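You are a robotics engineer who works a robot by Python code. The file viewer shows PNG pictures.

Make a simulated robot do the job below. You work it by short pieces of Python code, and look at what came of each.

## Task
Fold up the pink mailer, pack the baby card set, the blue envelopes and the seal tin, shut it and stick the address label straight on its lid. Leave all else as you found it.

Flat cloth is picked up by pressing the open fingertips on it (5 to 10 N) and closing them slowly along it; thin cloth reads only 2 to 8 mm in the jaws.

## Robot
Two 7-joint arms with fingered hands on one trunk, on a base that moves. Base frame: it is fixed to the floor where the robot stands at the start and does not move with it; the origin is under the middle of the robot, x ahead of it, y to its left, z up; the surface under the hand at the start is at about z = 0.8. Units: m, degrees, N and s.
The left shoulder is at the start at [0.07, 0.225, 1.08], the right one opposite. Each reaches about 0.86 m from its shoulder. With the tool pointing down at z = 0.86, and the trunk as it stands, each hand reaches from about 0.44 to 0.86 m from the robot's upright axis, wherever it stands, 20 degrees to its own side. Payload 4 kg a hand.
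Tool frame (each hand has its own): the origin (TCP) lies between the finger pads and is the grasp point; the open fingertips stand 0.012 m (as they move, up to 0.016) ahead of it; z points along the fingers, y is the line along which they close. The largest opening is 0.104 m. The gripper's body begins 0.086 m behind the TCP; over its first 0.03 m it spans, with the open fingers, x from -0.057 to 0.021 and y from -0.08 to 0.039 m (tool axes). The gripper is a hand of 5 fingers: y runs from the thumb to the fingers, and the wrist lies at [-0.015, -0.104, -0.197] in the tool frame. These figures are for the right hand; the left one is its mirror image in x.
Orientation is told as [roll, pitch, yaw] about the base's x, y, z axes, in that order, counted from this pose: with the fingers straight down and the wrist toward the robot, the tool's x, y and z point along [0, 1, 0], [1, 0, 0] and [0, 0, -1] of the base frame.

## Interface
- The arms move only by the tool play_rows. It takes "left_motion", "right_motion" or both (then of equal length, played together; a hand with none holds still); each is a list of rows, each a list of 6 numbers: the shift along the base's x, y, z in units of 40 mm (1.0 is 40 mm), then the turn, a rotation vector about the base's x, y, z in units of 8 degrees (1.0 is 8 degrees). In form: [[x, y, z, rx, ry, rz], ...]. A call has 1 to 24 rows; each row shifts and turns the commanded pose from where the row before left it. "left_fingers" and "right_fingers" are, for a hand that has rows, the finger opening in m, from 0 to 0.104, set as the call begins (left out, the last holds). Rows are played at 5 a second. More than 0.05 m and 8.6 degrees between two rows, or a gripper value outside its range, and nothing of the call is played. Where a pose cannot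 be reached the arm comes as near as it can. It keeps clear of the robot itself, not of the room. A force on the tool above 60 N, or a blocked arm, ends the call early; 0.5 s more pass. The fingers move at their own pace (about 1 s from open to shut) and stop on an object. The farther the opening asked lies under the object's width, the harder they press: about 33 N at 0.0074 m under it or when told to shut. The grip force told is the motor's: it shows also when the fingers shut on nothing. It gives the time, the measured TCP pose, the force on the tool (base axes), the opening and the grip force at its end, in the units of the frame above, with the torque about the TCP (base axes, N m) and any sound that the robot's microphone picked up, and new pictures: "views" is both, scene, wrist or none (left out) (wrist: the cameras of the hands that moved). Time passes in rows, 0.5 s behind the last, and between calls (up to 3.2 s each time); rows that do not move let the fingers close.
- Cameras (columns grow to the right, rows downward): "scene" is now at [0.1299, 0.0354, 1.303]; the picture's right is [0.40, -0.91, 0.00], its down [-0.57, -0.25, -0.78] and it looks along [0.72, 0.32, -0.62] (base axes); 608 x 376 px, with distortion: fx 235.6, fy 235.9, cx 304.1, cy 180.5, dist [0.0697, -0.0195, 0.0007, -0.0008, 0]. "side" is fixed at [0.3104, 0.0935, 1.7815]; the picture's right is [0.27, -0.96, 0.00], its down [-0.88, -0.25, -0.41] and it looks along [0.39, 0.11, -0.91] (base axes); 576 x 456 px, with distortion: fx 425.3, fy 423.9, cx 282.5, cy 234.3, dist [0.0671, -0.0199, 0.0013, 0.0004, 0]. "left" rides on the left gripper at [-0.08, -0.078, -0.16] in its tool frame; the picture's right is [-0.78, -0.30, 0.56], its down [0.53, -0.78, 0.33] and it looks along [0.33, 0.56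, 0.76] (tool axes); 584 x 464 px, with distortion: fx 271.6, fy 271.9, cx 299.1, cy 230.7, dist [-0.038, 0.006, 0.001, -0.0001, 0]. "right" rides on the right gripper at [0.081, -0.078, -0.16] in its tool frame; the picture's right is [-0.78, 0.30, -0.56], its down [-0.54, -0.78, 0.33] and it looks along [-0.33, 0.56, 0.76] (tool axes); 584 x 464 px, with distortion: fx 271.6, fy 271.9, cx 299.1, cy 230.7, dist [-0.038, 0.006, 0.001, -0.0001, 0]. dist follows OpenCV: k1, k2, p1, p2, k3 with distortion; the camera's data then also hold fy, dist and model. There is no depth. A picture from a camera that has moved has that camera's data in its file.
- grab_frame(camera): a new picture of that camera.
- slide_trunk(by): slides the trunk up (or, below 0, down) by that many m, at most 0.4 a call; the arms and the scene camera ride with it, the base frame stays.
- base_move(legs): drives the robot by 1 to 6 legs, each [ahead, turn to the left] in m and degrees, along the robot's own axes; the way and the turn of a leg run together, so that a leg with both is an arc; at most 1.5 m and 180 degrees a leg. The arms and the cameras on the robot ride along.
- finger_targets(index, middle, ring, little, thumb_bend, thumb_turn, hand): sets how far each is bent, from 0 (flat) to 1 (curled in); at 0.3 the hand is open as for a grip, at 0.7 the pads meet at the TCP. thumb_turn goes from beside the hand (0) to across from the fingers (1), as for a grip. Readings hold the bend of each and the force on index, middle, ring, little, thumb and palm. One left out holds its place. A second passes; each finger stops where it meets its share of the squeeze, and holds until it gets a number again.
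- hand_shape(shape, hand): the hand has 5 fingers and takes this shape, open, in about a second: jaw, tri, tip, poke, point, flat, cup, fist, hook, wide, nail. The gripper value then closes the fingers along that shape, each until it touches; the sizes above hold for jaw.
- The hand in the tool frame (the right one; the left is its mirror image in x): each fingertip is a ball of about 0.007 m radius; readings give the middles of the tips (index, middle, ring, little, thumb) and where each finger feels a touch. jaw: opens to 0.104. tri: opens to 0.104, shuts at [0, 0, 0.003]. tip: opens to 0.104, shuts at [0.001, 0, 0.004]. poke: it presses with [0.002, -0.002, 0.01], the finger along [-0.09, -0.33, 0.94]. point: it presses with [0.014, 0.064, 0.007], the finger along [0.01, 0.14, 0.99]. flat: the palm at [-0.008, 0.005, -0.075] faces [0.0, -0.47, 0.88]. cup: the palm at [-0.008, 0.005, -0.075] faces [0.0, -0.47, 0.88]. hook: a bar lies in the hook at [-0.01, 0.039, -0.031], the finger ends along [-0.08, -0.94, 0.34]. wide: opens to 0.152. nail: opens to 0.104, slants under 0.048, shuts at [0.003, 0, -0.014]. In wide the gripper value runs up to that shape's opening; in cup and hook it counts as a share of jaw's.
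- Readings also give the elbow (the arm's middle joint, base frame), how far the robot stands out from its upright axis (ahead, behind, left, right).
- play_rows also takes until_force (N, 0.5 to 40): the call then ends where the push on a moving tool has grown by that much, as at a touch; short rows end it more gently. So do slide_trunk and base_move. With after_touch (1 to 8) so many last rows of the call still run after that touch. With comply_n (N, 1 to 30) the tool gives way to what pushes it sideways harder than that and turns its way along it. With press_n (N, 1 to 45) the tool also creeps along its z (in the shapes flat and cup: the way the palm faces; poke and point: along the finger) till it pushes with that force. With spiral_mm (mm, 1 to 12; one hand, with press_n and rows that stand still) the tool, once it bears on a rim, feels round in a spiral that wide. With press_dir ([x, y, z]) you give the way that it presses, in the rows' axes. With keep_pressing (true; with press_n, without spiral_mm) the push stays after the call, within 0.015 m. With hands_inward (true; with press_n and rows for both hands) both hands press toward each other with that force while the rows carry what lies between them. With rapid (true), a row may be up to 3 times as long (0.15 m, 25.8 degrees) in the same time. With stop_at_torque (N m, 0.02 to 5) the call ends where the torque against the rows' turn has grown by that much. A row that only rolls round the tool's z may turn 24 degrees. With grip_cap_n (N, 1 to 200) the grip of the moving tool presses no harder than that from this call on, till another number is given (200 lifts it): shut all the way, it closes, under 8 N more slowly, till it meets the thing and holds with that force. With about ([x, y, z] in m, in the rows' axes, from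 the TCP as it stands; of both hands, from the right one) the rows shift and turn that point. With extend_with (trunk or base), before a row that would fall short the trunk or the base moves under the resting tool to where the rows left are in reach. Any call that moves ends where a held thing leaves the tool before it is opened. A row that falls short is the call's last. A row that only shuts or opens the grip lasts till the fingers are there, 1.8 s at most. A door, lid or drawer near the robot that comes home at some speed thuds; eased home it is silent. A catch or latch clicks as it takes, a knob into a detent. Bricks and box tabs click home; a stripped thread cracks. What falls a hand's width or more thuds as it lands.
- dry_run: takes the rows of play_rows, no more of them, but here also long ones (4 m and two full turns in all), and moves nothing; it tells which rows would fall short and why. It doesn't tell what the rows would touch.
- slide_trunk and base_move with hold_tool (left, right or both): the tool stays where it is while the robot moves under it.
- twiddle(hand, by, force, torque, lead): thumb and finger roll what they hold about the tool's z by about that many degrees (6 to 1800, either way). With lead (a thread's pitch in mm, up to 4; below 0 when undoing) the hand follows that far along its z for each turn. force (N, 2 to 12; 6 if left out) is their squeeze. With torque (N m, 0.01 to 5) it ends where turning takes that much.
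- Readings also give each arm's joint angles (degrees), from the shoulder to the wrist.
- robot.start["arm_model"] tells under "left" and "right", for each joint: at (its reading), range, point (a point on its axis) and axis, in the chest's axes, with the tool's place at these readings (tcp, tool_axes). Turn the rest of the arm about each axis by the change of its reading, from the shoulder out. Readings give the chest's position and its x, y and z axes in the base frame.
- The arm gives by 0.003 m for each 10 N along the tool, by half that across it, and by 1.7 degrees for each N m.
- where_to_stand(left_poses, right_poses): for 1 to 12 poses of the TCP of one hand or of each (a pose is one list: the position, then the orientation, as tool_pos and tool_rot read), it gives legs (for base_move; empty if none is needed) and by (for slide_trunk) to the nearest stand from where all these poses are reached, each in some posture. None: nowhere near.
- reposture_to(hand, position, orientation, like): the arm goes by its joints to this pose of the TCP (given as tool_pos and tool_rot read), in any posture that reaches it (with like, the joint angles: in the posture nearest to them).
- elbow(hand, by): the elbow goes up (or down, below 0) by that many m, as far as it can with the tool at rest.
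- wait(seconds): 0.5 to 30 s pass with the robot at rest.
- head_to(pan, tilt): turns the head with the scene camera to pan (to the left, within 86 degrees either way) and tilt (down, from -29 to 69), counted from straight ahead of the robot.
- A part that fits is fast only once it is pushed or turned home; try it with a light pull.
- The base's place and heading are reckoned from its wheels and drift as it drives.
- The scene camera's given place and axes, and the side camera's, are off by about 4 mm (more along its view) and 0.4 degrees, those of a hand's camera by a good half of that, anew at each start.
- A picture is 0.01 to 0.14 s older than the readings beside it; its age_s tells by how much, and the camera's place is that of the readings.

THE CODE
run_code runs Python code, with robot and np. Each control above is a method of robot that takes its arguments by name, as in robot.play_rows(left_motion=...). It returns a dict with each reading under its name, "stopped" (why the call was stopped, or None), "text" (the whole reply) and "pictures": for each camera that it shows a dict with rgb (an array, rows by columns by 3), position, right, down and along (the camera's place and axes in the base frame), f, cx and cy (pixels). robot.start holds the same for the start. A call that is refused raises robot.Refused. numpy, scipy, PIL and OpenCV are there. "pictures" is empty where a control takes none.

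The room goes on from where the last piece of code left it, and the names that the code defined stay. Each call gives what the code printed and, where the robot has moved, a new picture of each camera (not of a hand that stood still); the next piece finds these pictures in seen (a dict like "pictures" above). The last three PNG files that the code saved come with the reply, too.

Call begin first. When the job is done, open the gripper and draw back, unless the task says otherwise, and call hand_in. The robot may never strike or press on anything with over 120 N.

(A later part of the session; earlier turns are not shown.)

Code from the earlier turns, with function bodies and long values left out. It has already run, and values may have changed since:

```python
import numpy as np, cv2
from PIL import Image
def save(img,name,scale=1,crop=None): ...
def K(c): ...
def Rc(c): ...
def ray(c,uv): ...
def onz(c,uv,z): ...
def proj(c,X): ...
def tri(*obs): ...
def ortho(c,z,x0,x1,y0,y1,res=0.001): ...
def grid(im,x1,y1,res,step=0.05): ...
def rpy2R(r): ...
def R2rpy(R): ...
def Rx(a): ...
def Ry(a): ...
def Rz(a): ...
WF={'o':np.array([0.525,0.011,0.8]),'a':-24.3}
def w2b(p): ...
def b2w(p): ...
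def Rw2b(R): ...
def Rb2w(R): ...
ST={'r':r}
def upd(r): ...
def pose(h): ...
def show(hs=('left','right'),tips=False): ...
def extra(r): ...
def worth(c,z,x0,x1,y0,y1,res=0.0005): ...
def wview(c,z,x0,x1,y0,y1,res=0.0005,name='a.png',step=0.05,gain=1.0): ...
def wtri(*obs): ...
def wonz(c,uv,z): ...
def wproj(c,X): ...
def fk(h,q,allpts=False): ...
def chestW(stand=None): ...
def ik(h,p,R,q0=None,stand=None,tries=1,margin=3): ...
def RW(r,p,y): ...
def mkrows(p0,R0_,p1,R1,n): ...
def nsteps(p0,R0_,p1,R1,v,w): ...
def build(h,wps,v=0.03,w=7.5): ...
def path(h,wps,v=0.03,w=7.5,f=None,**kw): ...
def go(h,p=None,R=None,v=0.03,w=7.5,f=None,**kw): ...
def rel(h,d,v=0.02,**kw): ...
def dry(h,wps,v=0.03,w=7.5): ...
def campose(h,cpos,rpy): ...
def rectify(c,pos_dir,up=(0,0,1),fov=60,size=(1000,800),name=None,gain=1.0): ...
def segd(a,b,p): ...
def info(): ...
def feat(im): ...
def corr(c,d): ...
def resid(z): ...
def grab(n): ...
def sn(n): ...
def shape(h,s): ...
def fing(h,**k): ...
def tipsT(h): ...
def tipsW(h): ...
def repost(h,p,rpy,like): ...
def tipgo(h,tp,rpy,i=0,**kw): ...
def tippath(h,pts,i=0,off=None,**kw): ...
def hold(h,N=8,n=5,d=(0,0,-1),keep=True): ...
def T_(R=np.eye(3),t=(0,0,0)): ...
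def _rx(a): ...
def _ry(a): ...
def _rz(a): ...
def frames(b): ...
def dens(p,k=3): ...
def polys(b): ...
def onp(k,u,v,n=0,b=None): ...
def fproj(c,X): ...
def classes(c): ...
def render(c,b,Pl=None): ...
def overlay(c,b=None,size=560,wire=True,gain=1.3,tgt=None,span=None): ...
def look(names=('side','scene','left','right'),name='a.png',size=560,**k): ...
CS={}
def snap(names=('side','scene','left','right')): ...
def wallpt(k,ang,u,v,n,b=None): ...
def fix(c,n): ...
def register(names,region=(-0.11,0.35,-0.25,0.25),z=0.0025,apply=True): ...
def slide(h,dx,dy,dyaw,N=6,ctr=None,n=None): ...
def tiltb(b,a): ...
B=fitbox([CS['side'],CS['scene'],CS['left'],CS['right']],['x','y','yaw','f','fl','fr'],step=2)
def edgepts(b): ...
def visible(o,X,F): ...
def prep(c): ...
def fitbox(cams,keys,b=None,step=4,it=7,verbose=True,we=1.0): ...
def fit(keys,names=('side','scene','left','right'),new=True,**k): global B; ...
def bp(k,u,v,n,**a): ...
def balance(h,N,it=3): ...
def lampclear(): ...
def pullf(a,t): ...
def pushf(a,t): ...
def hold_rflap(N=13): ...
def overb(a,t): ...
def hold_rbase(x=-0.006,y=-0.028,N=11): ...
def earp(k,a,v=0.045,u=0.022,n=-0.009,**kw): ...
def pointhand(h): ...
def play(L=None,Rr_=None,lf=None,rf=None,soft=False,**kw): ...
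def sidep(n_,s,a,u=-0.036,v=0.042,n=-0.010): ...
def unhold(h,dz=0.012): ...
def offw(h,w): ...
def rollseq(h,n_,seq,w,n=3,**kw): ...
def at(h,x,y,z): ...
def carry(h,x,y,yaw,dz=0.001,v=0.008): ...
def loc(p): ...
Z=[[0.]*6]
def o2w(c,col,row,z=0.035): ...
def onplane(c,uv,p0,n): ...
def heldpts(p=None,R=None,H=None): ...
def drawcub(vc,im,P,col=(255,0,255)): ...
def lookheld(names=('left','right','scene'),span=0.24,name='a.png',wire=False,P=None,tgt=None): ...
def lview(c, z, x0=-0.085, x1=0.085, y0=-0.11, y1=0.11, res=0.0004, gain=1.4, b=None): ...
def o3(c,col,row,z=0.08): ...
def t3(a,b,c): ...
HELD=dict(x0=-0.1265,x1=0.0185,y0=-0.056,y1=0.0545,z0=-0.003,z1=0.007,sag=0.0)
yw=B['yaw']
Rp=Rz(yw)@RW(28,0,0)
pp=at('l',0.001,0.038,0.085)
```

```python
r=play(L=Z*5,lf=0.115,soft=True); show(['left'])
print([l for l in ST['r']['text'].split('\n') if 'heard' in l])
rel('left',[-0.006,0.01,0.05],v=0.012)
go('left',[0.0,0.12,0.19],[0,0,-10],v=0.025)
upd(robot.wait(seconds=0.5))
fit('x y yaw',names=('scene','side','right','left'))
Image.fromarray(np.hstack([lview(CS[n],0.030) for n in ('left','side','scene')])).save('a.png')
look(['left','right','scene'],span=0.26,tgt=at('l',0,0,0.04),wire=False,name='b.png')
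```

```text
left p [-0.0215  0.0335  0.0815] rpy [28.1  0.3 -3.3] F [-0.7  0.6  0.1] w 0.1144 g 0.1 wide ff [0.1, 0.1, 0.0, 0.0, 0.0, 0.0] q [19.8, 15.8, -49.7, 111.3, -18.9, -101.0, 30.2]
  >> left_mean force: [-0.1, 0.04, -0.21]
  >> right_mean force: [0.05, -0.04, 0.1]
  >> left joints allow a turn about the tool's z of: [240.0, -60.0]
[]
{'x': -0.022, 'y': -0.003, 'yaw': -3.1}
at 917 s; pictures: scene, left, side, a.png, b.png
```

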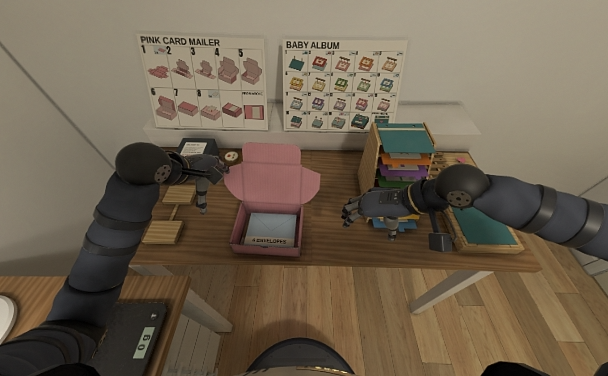

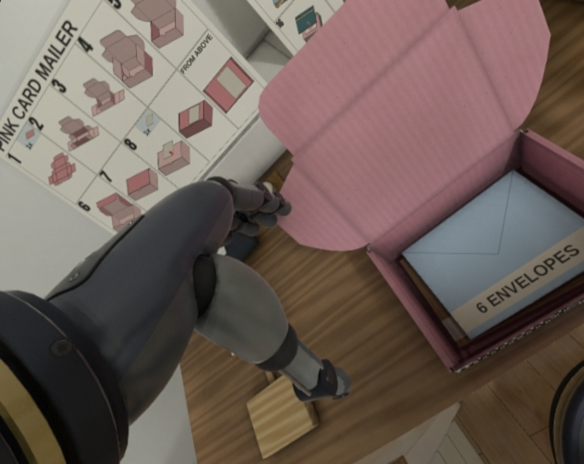

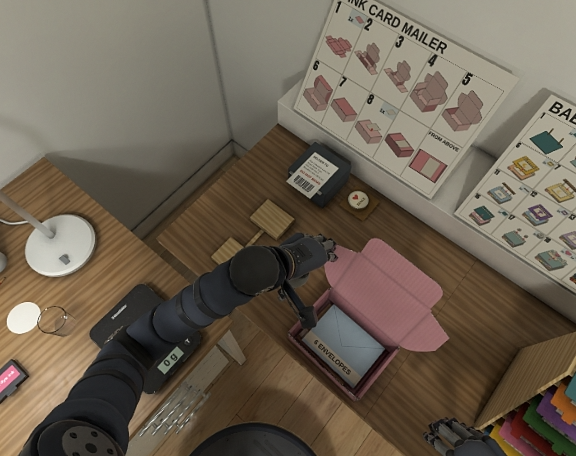

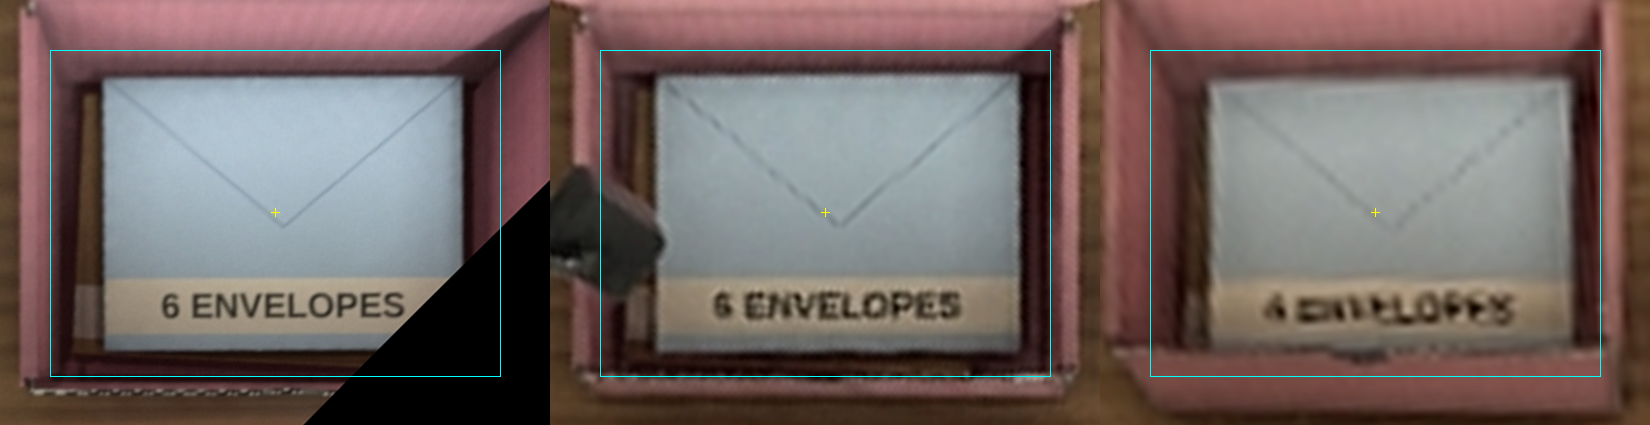

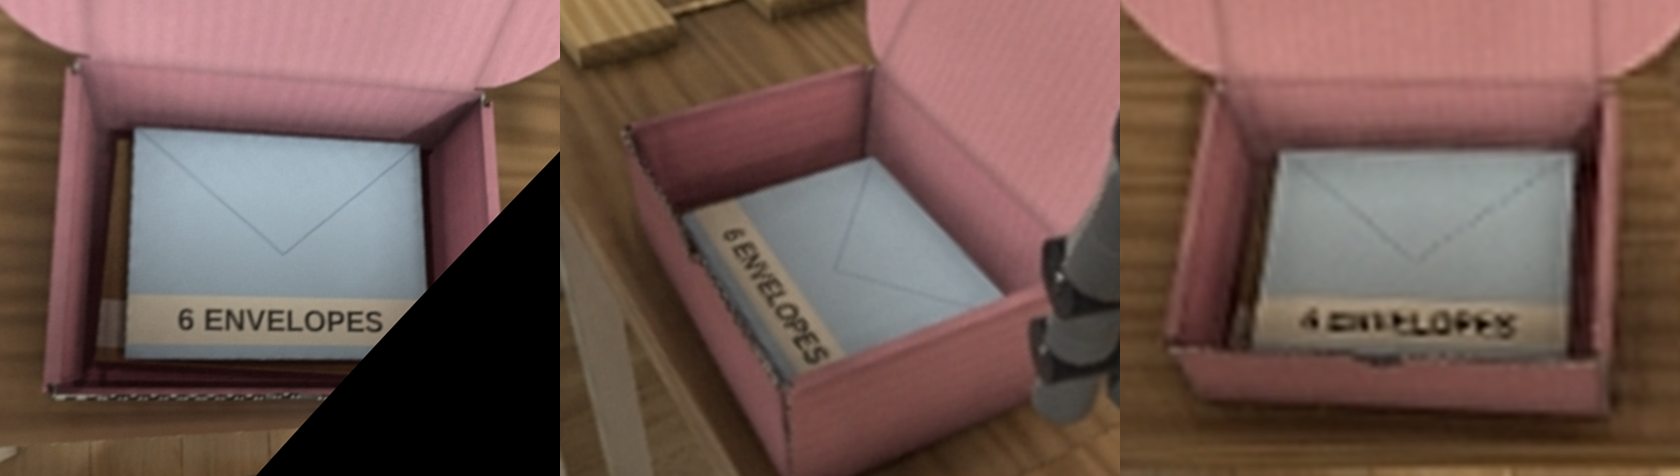

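```python
def tiltpose(phi,pitch,yl=0.03,x0=-0.0695,z0=0.051):
    r=np.array([x0-0.067,0,z0-0.0017]); q=Ry(phi)@r
    return at('l',0.067+q[0],yl,0.0017+q[2]),Rz(B['yaw'])@RW(0,pitch,0)
for h,yl in (('left',0.03),('right',-0.03)):
  for phi,pt in [(0,-12),(15,0),(30,12),(42,22)]:
    p,R=tiltpose(phi,pt,yl); print(h,phi,p.round(3),ik(h,p,R))
print(ST['r']['trunk travel left (down, up)'])
```

```text
left 0 [-0.09   0.031  0.051] (np.float64(0.0), array([ -9.,  27., -35., 127., -17., -66.,  45.]), array([-0.456,  0.263,  0.172]))
left 15 [-0.072  0.03   0.085] (np.float64(0.0), array([  2.,  20., -30., 128.,  -1., -86.,  33.]), array([-0.397,  0.231,  0.158]))
left 30 [-0.047  0.028  0.113] (np.float64(0.0), array([  16.,   16.,  -28.,  120.,   11., -103.,   30.]), array([-0.319,  0.208,  0.167]))
left 42 [-0.022  0.027  0.13 ] (np.float64(0.0), array([  28.,   17.,  -31.,  109.,   23., -111.,   33.]), array([-0.255,  0.211,  0.198]))
right 0 [-0.093 -0.029  0.051] (np.float64(0.0), array([ 24.,   6., -78., 105., -24., -96.,  78.]), array([-0.28, -0.34,  0.17]))
right 15 [-0.076 -0.03   0.085] (np.float64(0.0), array([  39.,    7.,  -78.,  106.,    3., -102.,   81.]), array([-0.207, -0.342,  0.216]))
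right 30 [-0.05  -0.031  0.113] (np.float64(0.0), array([ 55.,   8., -79., 101.,  31., -99.,  85.]), array([-0.147, -0.349,  0.283]))
right 42 [-0.025 -0.033  0.13 ] (np.float64(0.0), array([ 63.,   8., -79.,  91.,  48., -95.,  81.]), array([-0.123, -0.347,  0.323]))
[-0.765, 0.175]
at 917 s; pictures: none, as the robot has not moved
```

```python
go('left',[-0.02,0.27,0.16],[0,-5,-55],v=0.03,f=0.05)
shape('right','jaw')
go('right',[-0.10,-0.16,0.16],[0,-5,35],f=0.022)
p,R=tiltpose(0,-6,-0.013,z0=0.047)
go('right',p+[0,0,0.05],R,v=0.025)
upd(robot.wait(seconds=0.5))
fit('x y yaw f',names=('scene','side','right','left'))
show(['right']); print(np.array([loc(q) for q in tipsW('right')]).round(4))
look(['left','right','scene','side'],span=0.26,tgt=at('l',-0.03,0,0.05))
```

```text
{'x': -0.0234, 'y': -0.0063, 'yaw': -3.1, 'f': 88.3}
right p [-0.0939 -0.0142  0.0963] rpy [-0.2 -6.  -3.1] F [ 0.   0.2 -0.3] w 0.0226 g 0.0 jaw ff [0.0, 0.0, 0.1, 0.1, 0.0, 0.0] q [36.2, 3.4, -80.4, 108.1, -6.7, -106.1, 81.3]
  >> left_mean force: [-0.16, -0.34, 0.21]
  >> right_mean force: [0.07, -0.04, 0.23]
[[-0.0527 -0.0062  0.0917]
 [-0.0514 -0.0231  0.0907]
 [-0.0523 -0.038   0.0963]
 [-0.0506 -0.0542  0.1078]
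 [-0.0888 -0.0115  0.0884]]
at 924 s; pictures: scene, right, left, side, a.png
```

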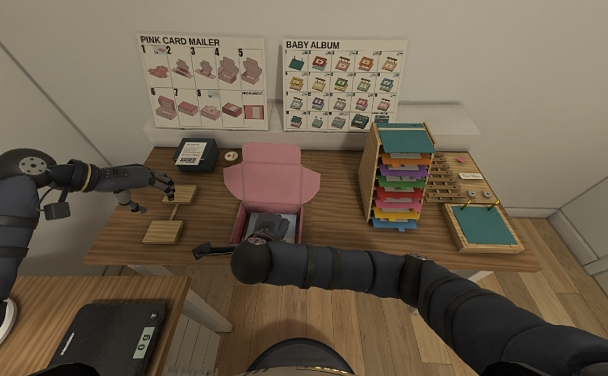

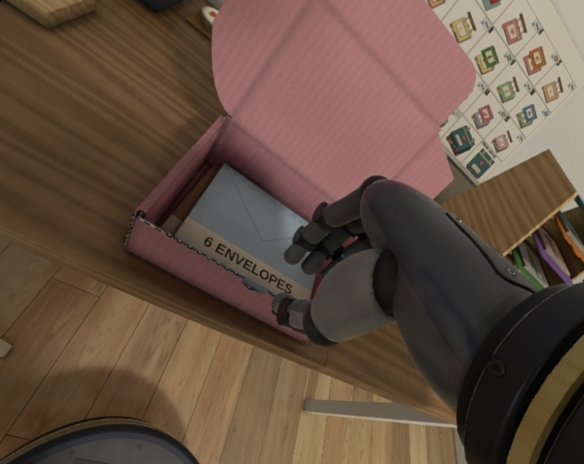

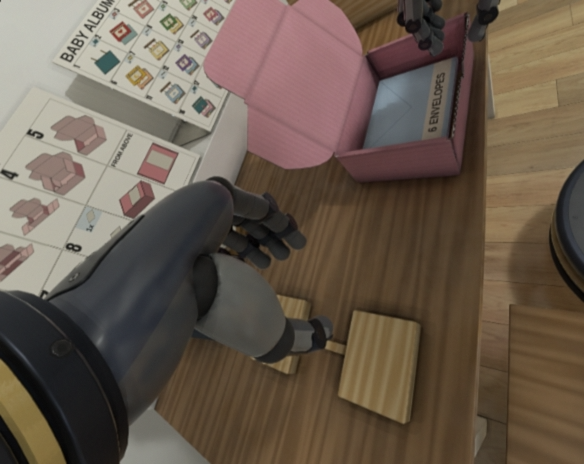

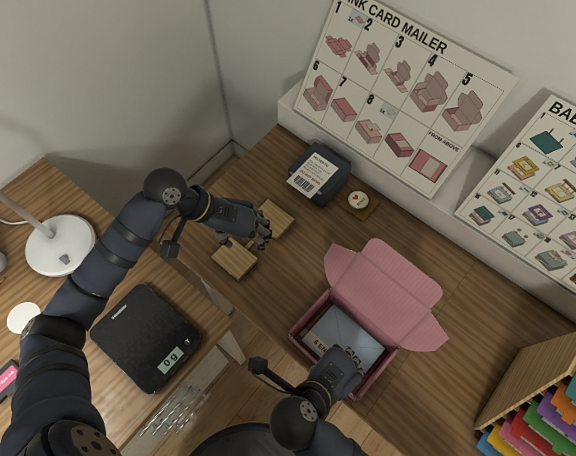

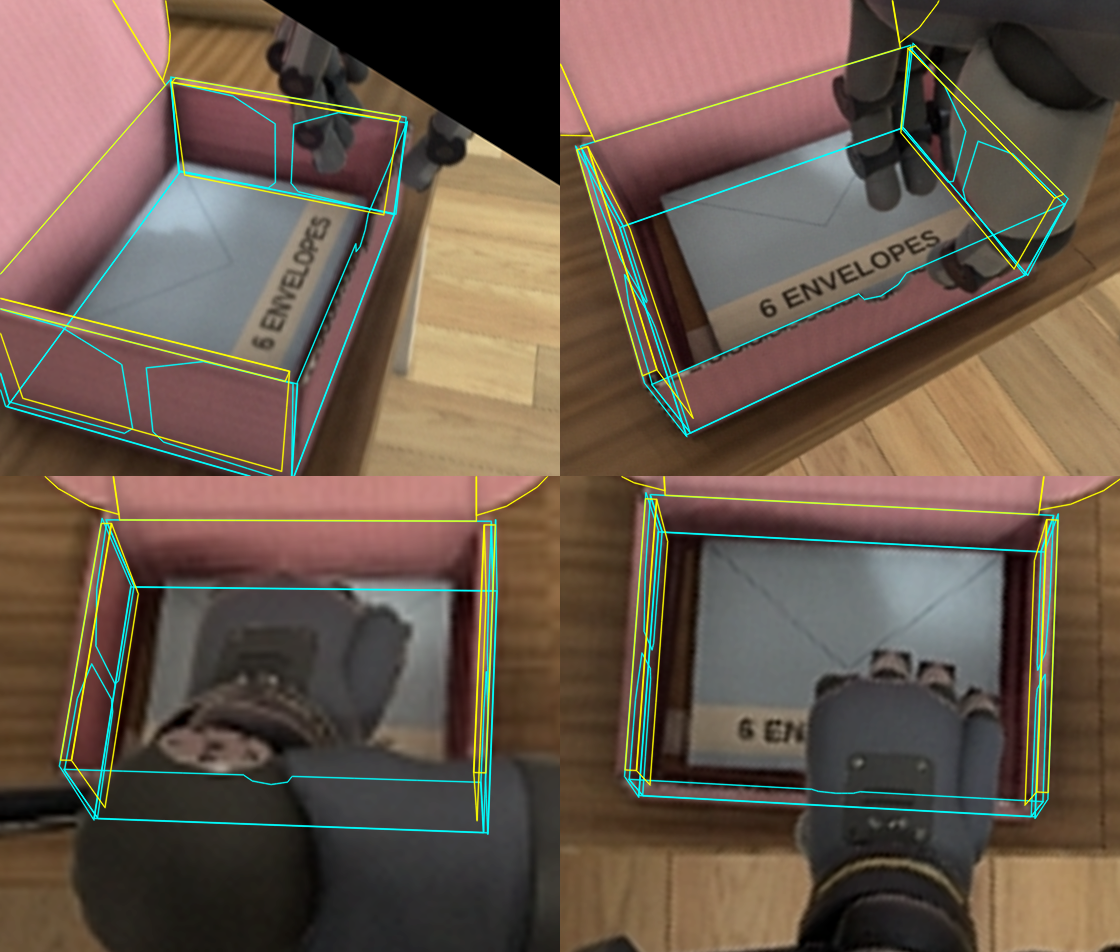

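```python
B.update(x=-0.0225,y=-0.003,yaw=-3.15,f=86)
upd(robot.elbow(hand='right',by=0.05))
p,R=tiltpose(0,-5,-0.016,z0=0.047)
go('right',p,R,v=0.008,until_force=3); show(['right'])
r=play(Rr_=Z*6,rf=0.0,grip_cap_n=9,soft=True); show(['right'],tips=True)
path('right',[tiltpose(ph,pt,-0.016,z0=0.047)+(2,) for ph,pt in [(4,-2),(10,3),(17,9),(25,15)]],soft=True)
show(['right'])
snap()
B['pitch']=0
look(['left','right','scene','side'],span=0.3,tgt=at('l',0.02,0,0.06),wire=False)
```

```text
right p [-0.0924 -0.0165  0.0482] rpy [-0.4 -5.2 -3.6] F [-0.1  0.   0.8] w 0.0226 g 0.1 jaw ff [0.1, 0.0, 0.1, 0.0, 0.2, 0.1] q [46.1, 4.9, -94.7, 102.4, 3.7, -100.2, 97.9]
  >> right joints allow a turn about the tool's z of: [30.0, -100.0]
right p [-0.0919 -0.0163  0.0478] rpy [ 0.1 -5.3 -3.6] F [ 0.5 -0.9  1.1] w 0.0007 g 8.8 jaw ff [4.1, 1.2, 1.2, 0.4, 6.6, 0.0] q [46.0, 5.2, -94.6, 102.5, 3.6, -99.6, 98.0]
   tips [[-0.0859, -0.011, 0.0439], [-0.0873, -0.0276, 0.0448], [-0.0892, -0.0444, 0.0485], [-0.0928, -0.0589, 0.0605], [-0.0999, -0.0163, 0.0458]]
  >> left_mean force: [-0.14, 0.04, -0.1]
  >> right_mean force: [0.11, 0.09, 0.24]
  >> right_touch: [[0.0062, 0.0001, 0.0029], [-0.0104, -0.0009, 0.0034], [-0.0267, -0.0022, 0.0], [-0.0419, -0.002, -0.0111], [0.0, -0.0023, 0.0025]]
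  >> right joints allow a turn about the tool's z of: [30.0, -100.0]
right p [-0.061  -0.0147  0.1013] rpy [-0.1 15.2 -3. ] F [-0.3  0.9 -0.4] w 0.0015 g 8.6 jaw ff [4.6, 1.7, 0.5, 0.4, 6.8, 0.0] q [51.9, 4.9, -77.4, 97.2, 30.5, -99.7, 83.3]
  >> right_touch: [[0.0064, 0.0005, 0.003], [-0.0098, -0.0006, 0.001], [-0.0267, -0.0028, -0.0003], [-0.0422, -0.0026, -0.0121], [0.0005, -0.0034, 0.0036]]
  >> right joints allow a turn about the tool's z of: [90.0, -180.0]
at 931 s; pictures: scene, right, side, a.png
```

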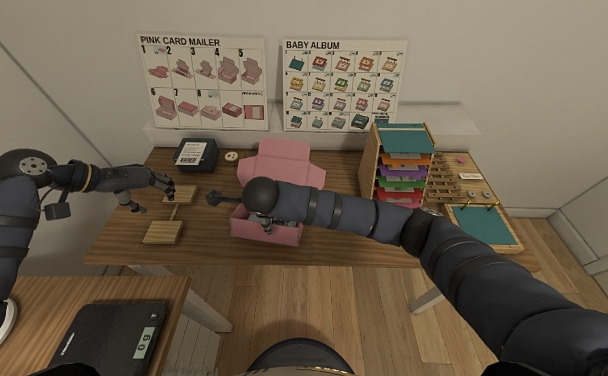

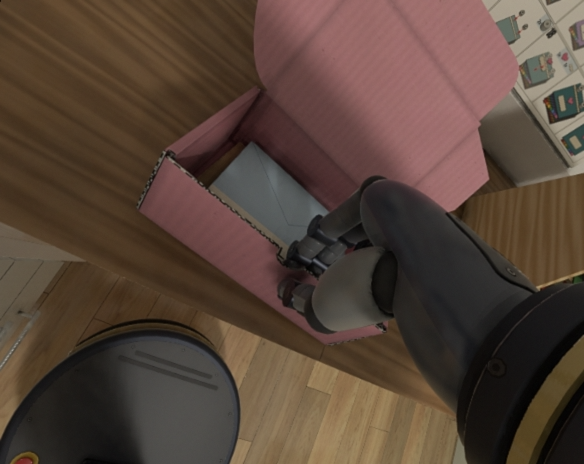

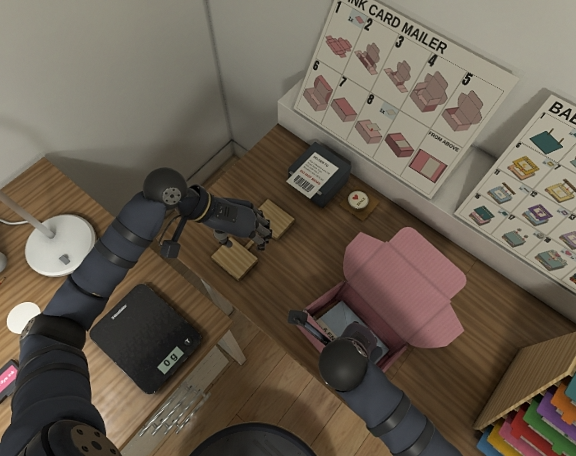

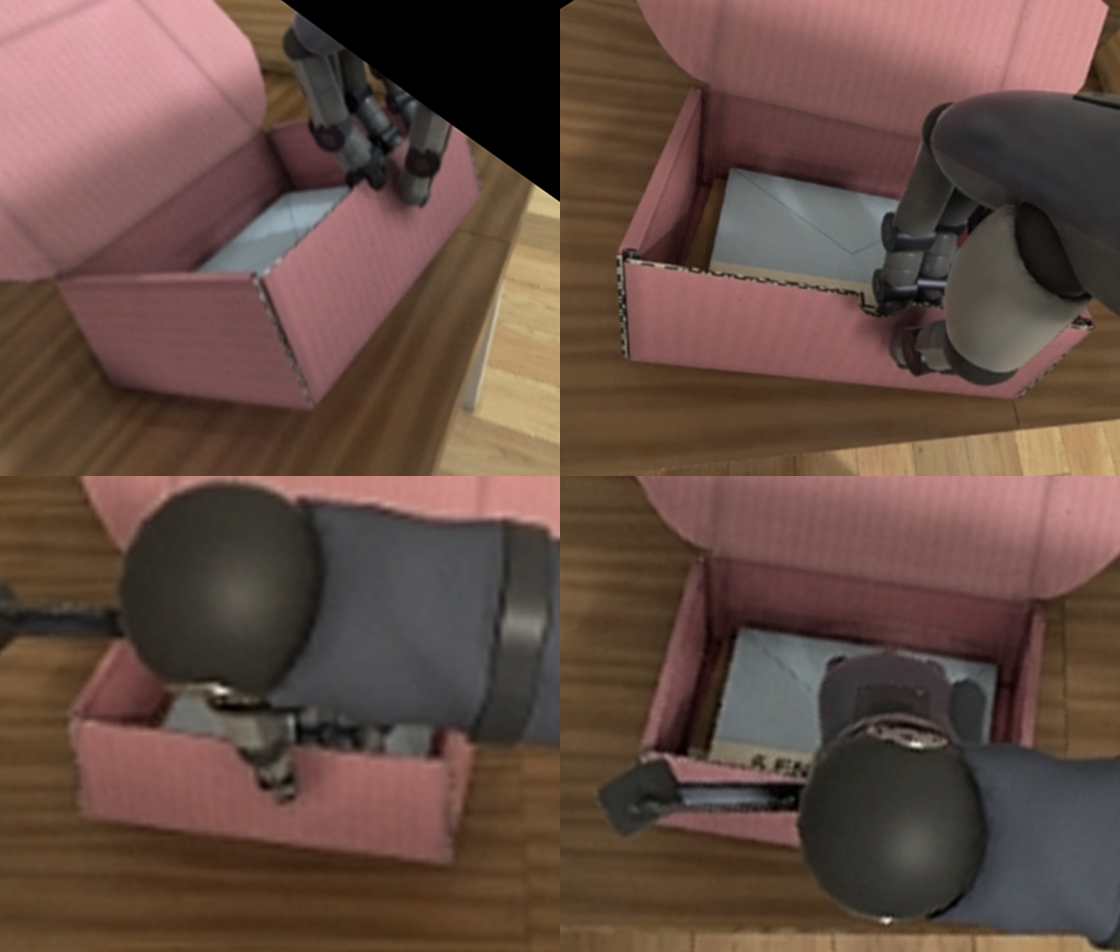

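```python
path('right',[tiltpose(ph,pt,-0.016,z0=0.047)+(3,) for ph,pt in [(30,19),(36,24)]],soft=True)
upd(robot.wait(seconds=0.5))
show(['right'])
snap()
look(['left','right','side'],span=0.28,tgt=at('l',0.04,0,0.06),wire=False)
```

```text
right p [-0.04   -0.0184  0.1192] rpy [-0.2 23.7 -3.2] F [ 0.2  0.2 -1. ] w 0.0017 g 9.6 jaw ff [4.7, 1.6, 0.6, 0.9, 7.4, 0.0] q [54.3, 3.6, -71.1, 89.7, 39.9, -100.4, 76.5]
  >> left_mean force: [0.16, 0.23, -0.02]
  >> right_mean force: [-0.16, -0.02, -0.72]
  >> right_touch: [[0.0067, -0.0001, 0.003], [-0.0104, -0.0008, 0.0024], [-0.0272, -0.0035, -0.0005], [-0.0423, -0.002, -0.0137], [-0.0001, -0.0034, 0.0022]]
at 933 s; pictures: scene, right, side, a.png
```

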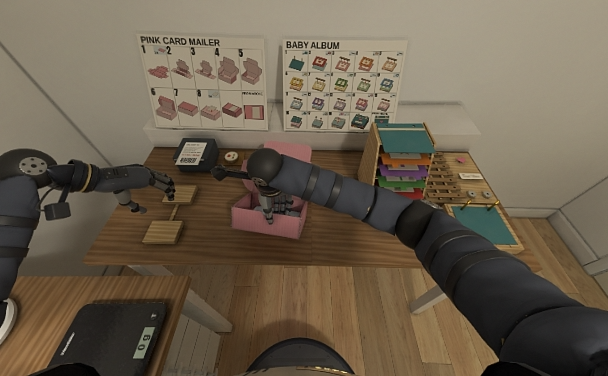

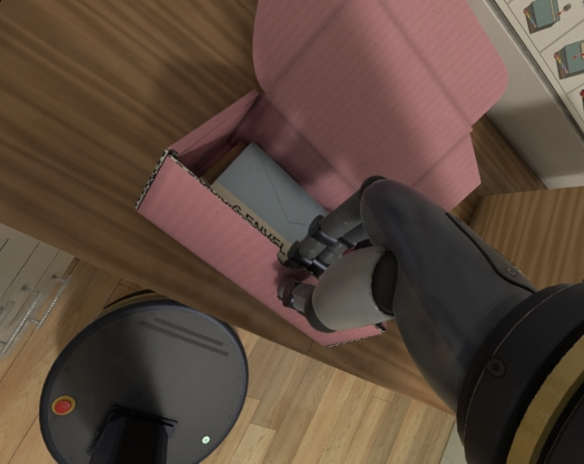

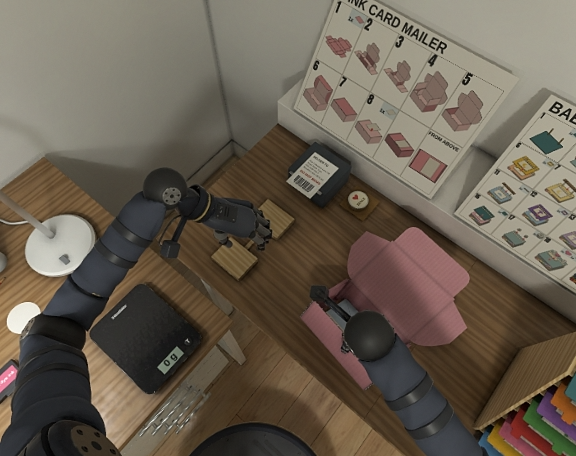

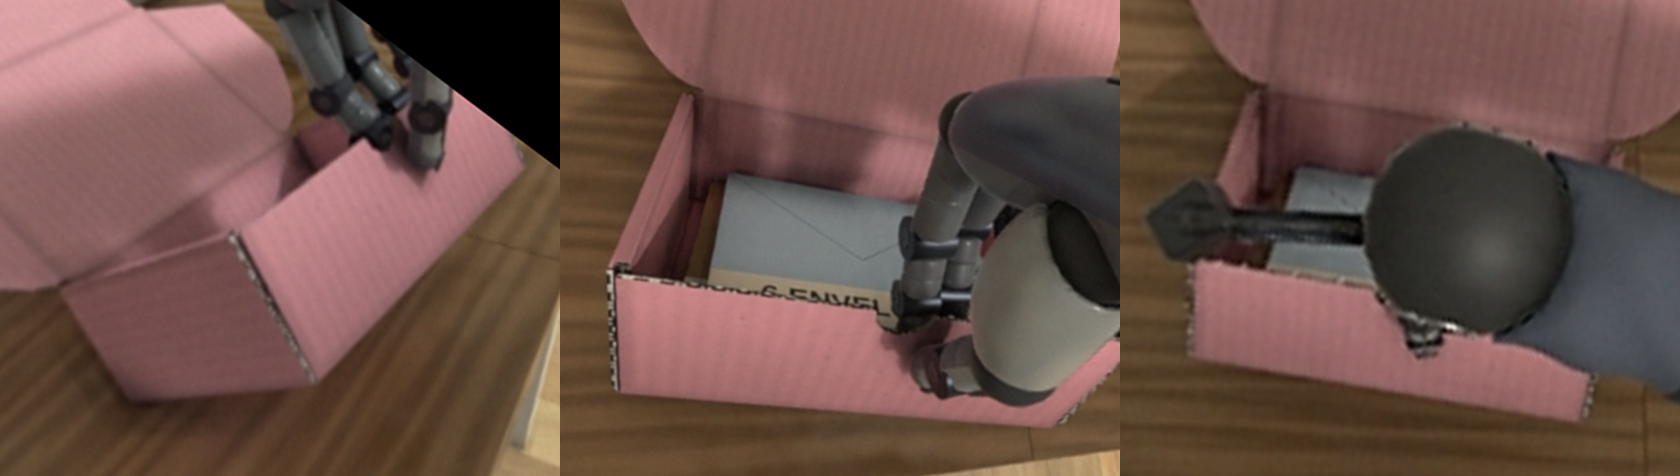

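```python
path('right',[tiltpose(ph,pt,-0.016,z0=0.047)+(3,) for ph,pt in [(40,27),(44,30)]],soft=True)
upd(robot.wait(seconds=1.5))
show(['right'])
snap()
look(['left','right','side'],span=0.28,tgt=at('l',0.05,0,0.06),wire=False)
```

```text
right p [-0.0229 -0.0204  0.1277] rpy [ 0.3 30.2 -3.2] F [-0.2 -0.1 -0.7] w 0.0016 g 9.1 jaw ff [4.6, 1.8, 0.7, 1.2, 7.8, 0.0] q [58.8, 3.1, -70.4, 82.0, 49.6, -98.5, 72.8]
  >> left_mean force: [-0.16, -0.32, -0.08]
  >> right_mean force: [-0.11, 0.29, -0.52]
  >> right_touch: [[0.0065, -0.0006, 0.0014], [-0.0102, -0.0023, 0.0005], [-0.0267, -0.0026, -0.0009], [-0.0419, -0.0022, -0.0126], [-0.0003, -0.0026, 0.0042]]
at 936 s; pictures: scene, right, side, a.png
```

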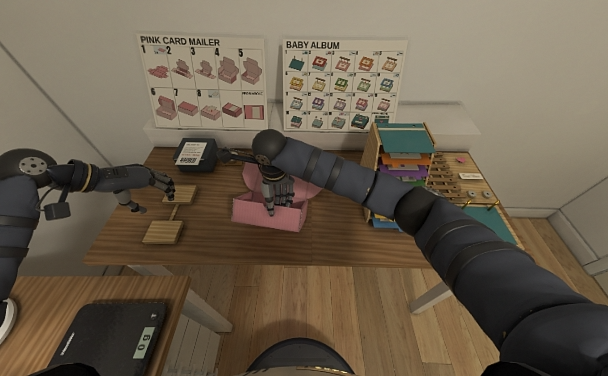

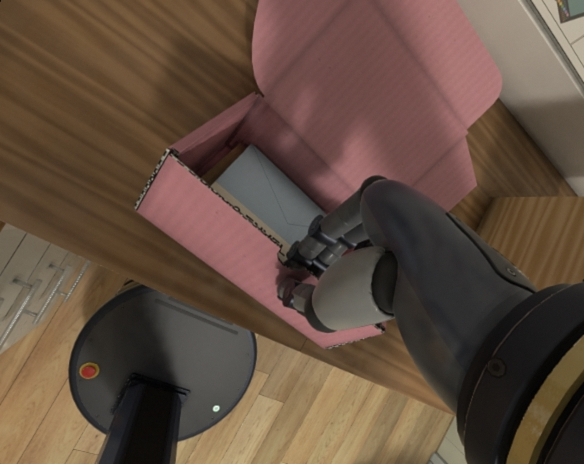

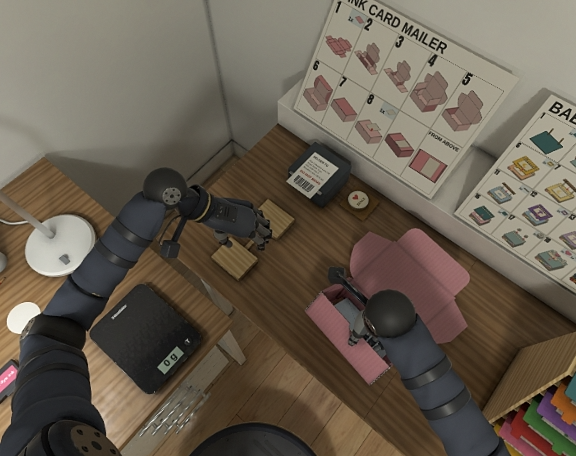

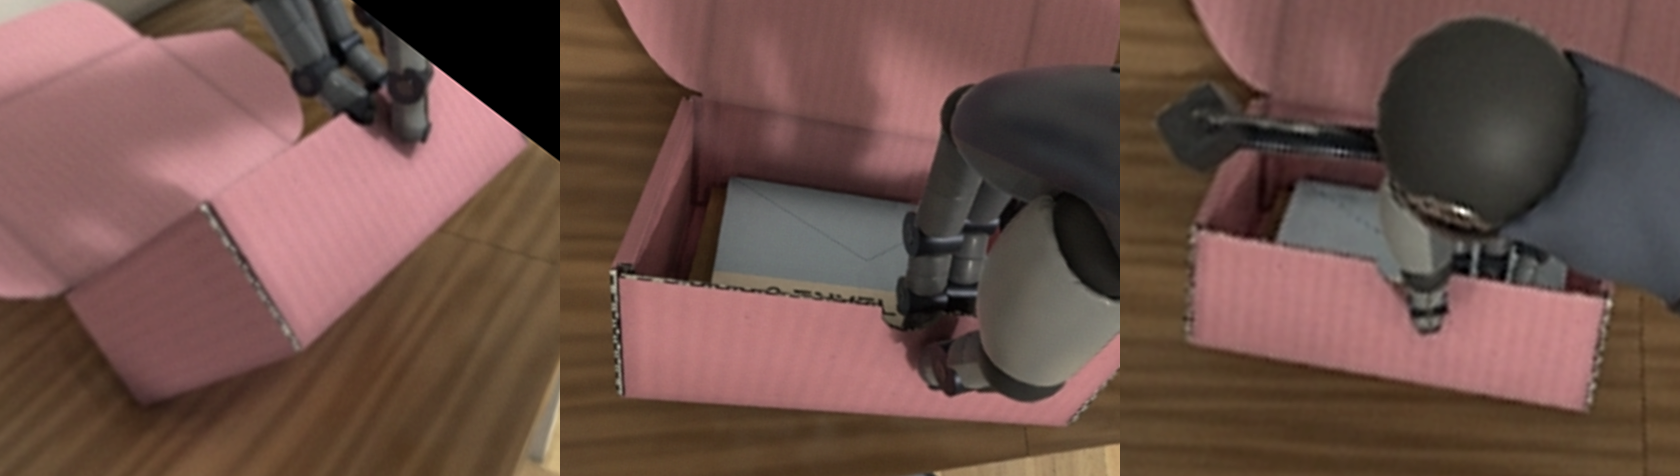

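```python
path('right',[tiltpose(ph,pt,-0.016,z0=0.047)+(3,) for ph,pt in [(36,24),(27,17),(18,10),(10,3),(4,-2),(0.6,-5)]],soft=True)
upd(robot.wait(seconds=0.5)); show(['right'])
r=play(Rr_=Z*5,rf=0.024,soft=True)
rel('right',[0,0,0.05],v=0.012)
go('right',[-0.08,-0.12,0.17],[0,0,15],v=0.025)
upd(robot.wait(seconds=0.5))
B['yaw']=-5
fit('x y yaw f l',names=('scene','side','right','left'))
Image.fromarray(np.hstack([lview(CS[n],0.030) for n in ('right','side','scene')])).save('a.png')
look(['left','right','scene'],span=0.3,tgt=at('l',0,0,0.06),name='b.png')
```

```text
right p [-0.0917 -0.0141  0.0493] rpy [-0.2 -5.  -3.2] F [-1.2 -0.8 -0.7] w 0.0004 g 9.0 jaw ff [4.3, 1.7, 0.7, 0.0, 7.1, 0.0] q [48.7, 4.8, -96.9, 102.4, 6.5, -99.2, 100.3]
  >> left_mean force: [0.03, -0.22, -0.38]
  >> right_mean force: [0.04, 0.0, -0.42]
  >> right_touch: [[0.0054, 0.0001, 0.0041], [-0.0101, -0.0023, 0.0028], [-0.0269, -0.0039, 0.0004], -, [-0.0001, -0.0034, 0.0037]]
{'x': -0.0225, 'y': -0.0112, 'yaw': -8.9, 'f': 86.7, 'l': -30.0}
at 947 s; pictures: scene, right, side, a.png, b.png
```

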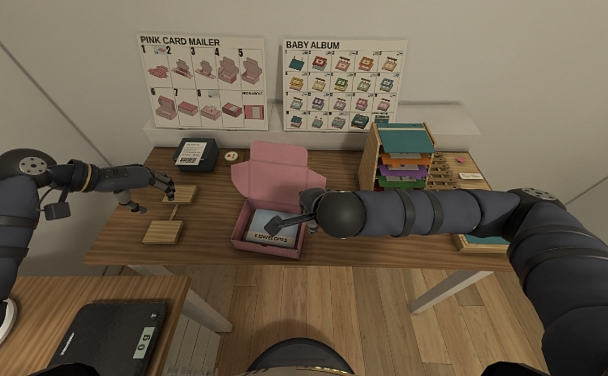

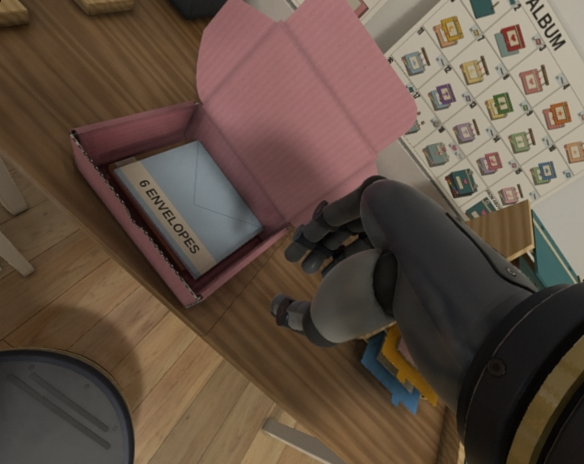

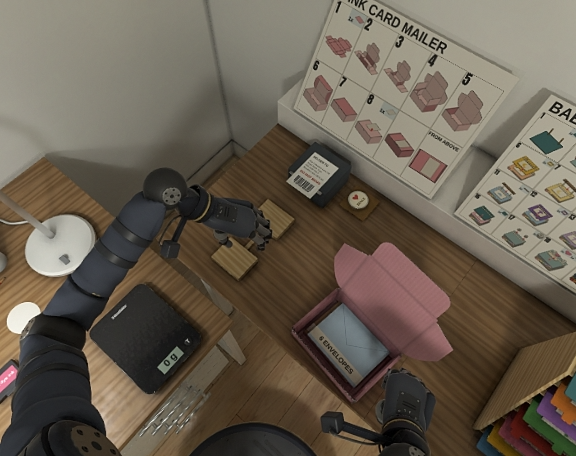

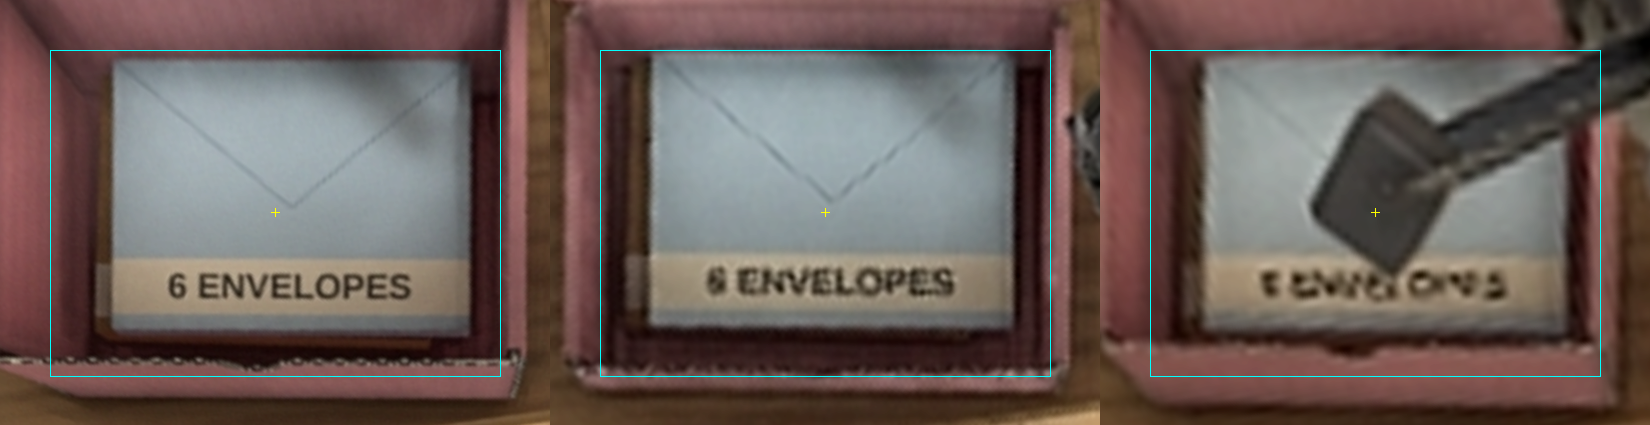

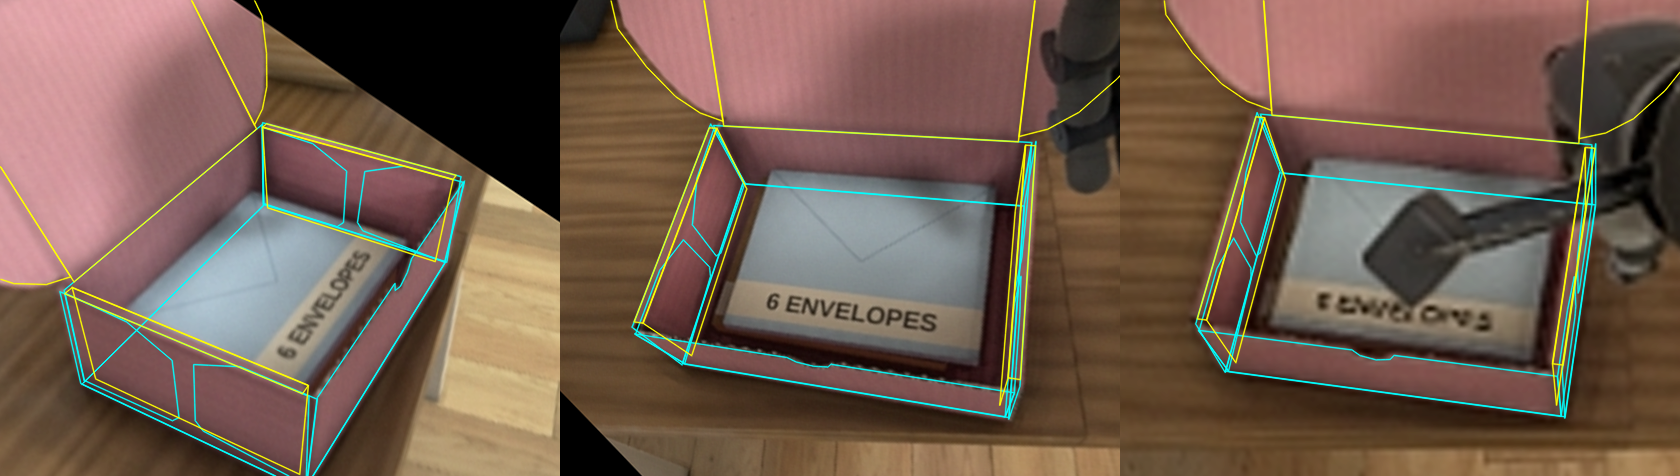

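```python
go('right',[-0.13,-0.22,0.12],[0,-5,45],v=0.025)
go('right',[-0.17,-0.25,0.08],[0,-5,60],v=0.025)
r=upd(robot.base_move(legs=[[0.11,0]])); print(r['stopped']); info()
upd(robot.wait(seconds=1))
register(['scene','left'],region=(-0.11,0.35,-0.3,0.42),apply=False)
register(['scene'],region=(-0.11,0.35,-0.3,0.42),apply=False)
fit('x y yaw',names=('side',)); fit('x y yaw',names=('scene',)); fit('x y yaw',names=('left','right'))
snap(); look(['side','scene','left','right'],span=0.34)
```

```text
None
chest [-0.3832 -0.0979  0.4708] head 0.5 elbows [-0.263  0.371  0.251] [-0.202 -0.627  0.398]
lamp clearance 0.295
scene 197; left 85; shift mm,deg [0.1626 0.6271 0.472 ] med 2.35
scene 199; shift mm,deg [0.3474 3.2308 0.0544] med 1.62
{'x': -0.0208, 'y': -0.0092, 'yaw': -9.2}
{'x': -0.0242, 'y': -0.0104, 'yaw': -9.2}
{'x': -0.0245, 'y': -0.008, 'yaw': -9.4}
at 952 s; pictures: scene, right, left, side, a.png
```

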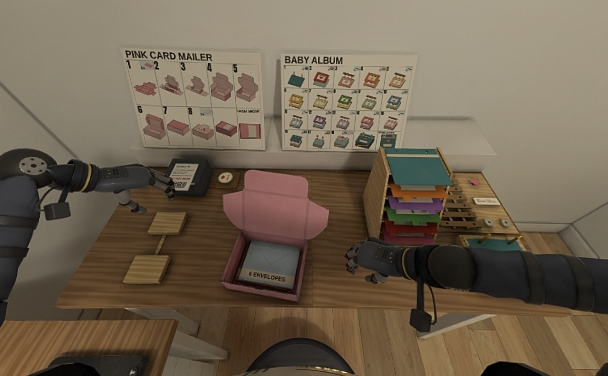

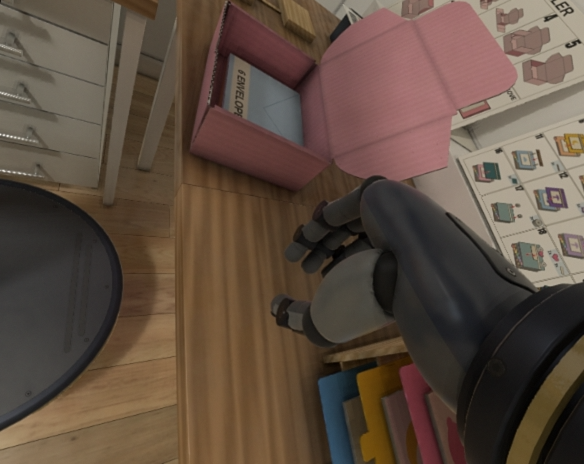

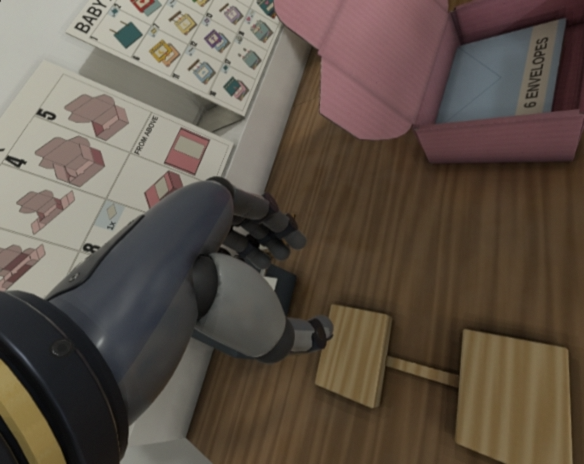

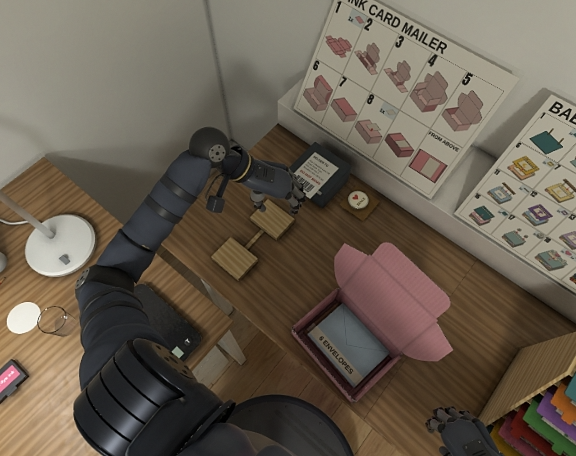

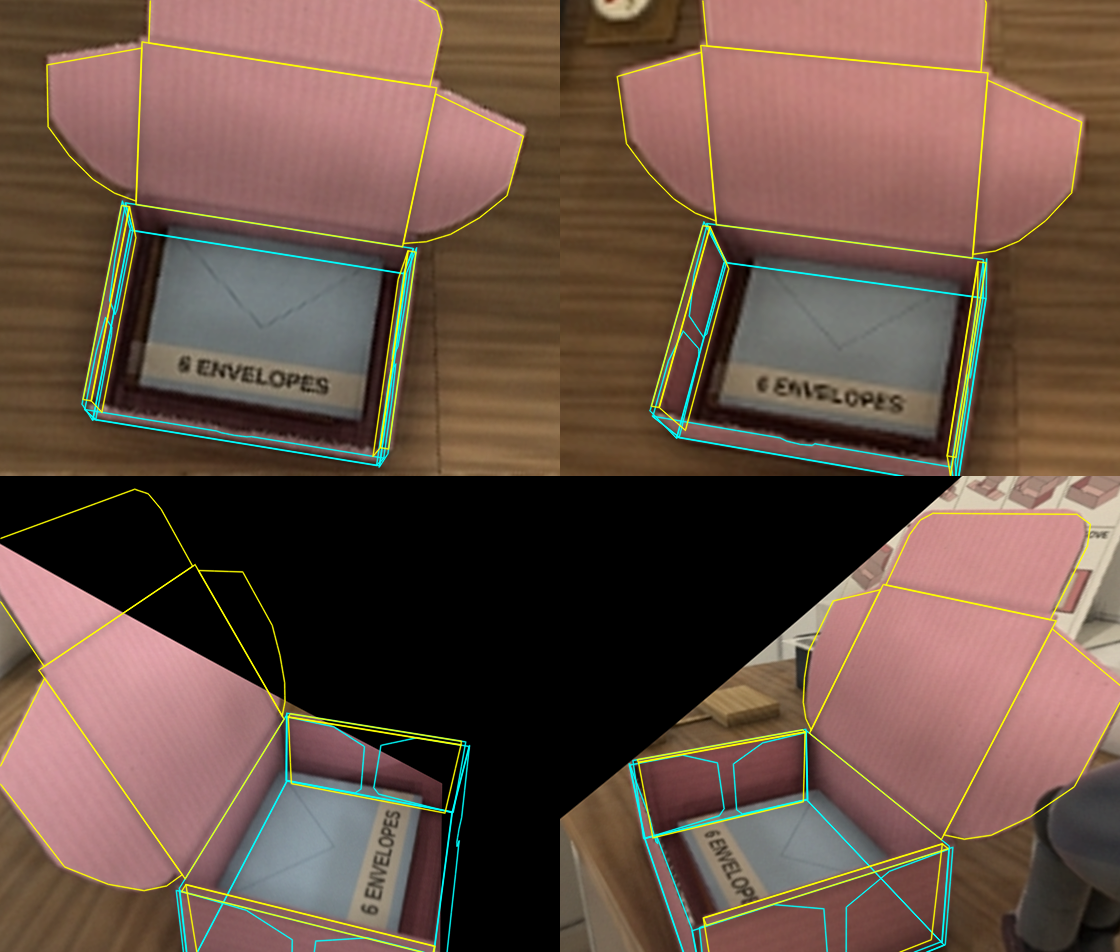

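```python
WF['o']=w2b([-0.0025,0.0005,0])
B.update(x=-0.0215,y=-0.0095,yaw=-9.2)
def RL(yaw,lean,pitch=0,h='left'):
    # lean: index side goes down, hand leans toward index side
    return RW(lean if h=='left' else -lean,pitch,yaw) if pitch==0 else Rz(yaw)@RW(lean if h=='left' else -lean,0,0)@RW(0,0,0).T@RW(0,pitch,0)
R=RL(-50,15); print((R@np.array([-0.08,-0.078,-0.16])).round(3),(R@np.array([0.015,-0.104,-0.197])).round(3))
print(ik('left',[0.2995,0.1806,0.014],R))
shape('left','tri')
go('left',[0.22,0.25,0.15],RL(-40,10),f=0.07)
upd(robot.wait(seconds=0.7)); T1=grab('left')
go('left',[0.285,0.19,0.105],R,v=0.02)
upd(robot.wait(seconds=0.7)); T2=grab('left'); TC=grab('scene'); TS=grab('side')
show(['left'],tips=True); print(tipsT('left').round(4))
Image.fromarray(np.hstack([wview(c,0.018,0.23,0.39,0.11,0.27,res=0.0004,name='a.png',gain=1.3) for c in (T1,T2,TC,TS)])).save('a.png')
rectify(T2,[0.3,0.18,0.01],fov=30,size=(600,500),name='b.png',gain=1.3);
```

```text
[-0.141 -0.017  0.134] [-0.095  0.056  0.194]
(np.float64(0.0), array([ 38.,  19., -17.,  54.,  48., -55., -62.]), array([-0.105,  0.232,  0.235]))
left p [0.2867 0.1893 0.1043] rpy [ 14.7   0.2 -49.8] F [ 0.1  0.7 -0.2] w 0.0697 g 0.1 tri ff [0.0, 0.1, 0.0, 0.0, 0.1, 0.0] q [38.6, 27.4, -20.0, 70.8, 50.4, -66.2, -49.0]
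   tips [[0.3088, 0.153, 0.0987], [0.3213, 0.1636, 0.1031], [0.2897, 0.2015, 0.1637], [0.2974, 0.2087, 0.1724], [0.2596, 0.2227, 0.1018]]
  >> left_mean force: [0.17, -0.32, -0.02]
  >> right_mean force: [0.36, -0.17, -0.14]
[[-0.0078  0.042   0.0036]
 [ 0.0092  0.042   0.0035]
 [ 0.0249 -0.0076 -0.0549]
 [ 0.0373 -0.0082 -0.0606]
 [ 0.0002 -0.043   0.0028]]
at 958 s; pictures: scene, left, side, a.png, b.png
```

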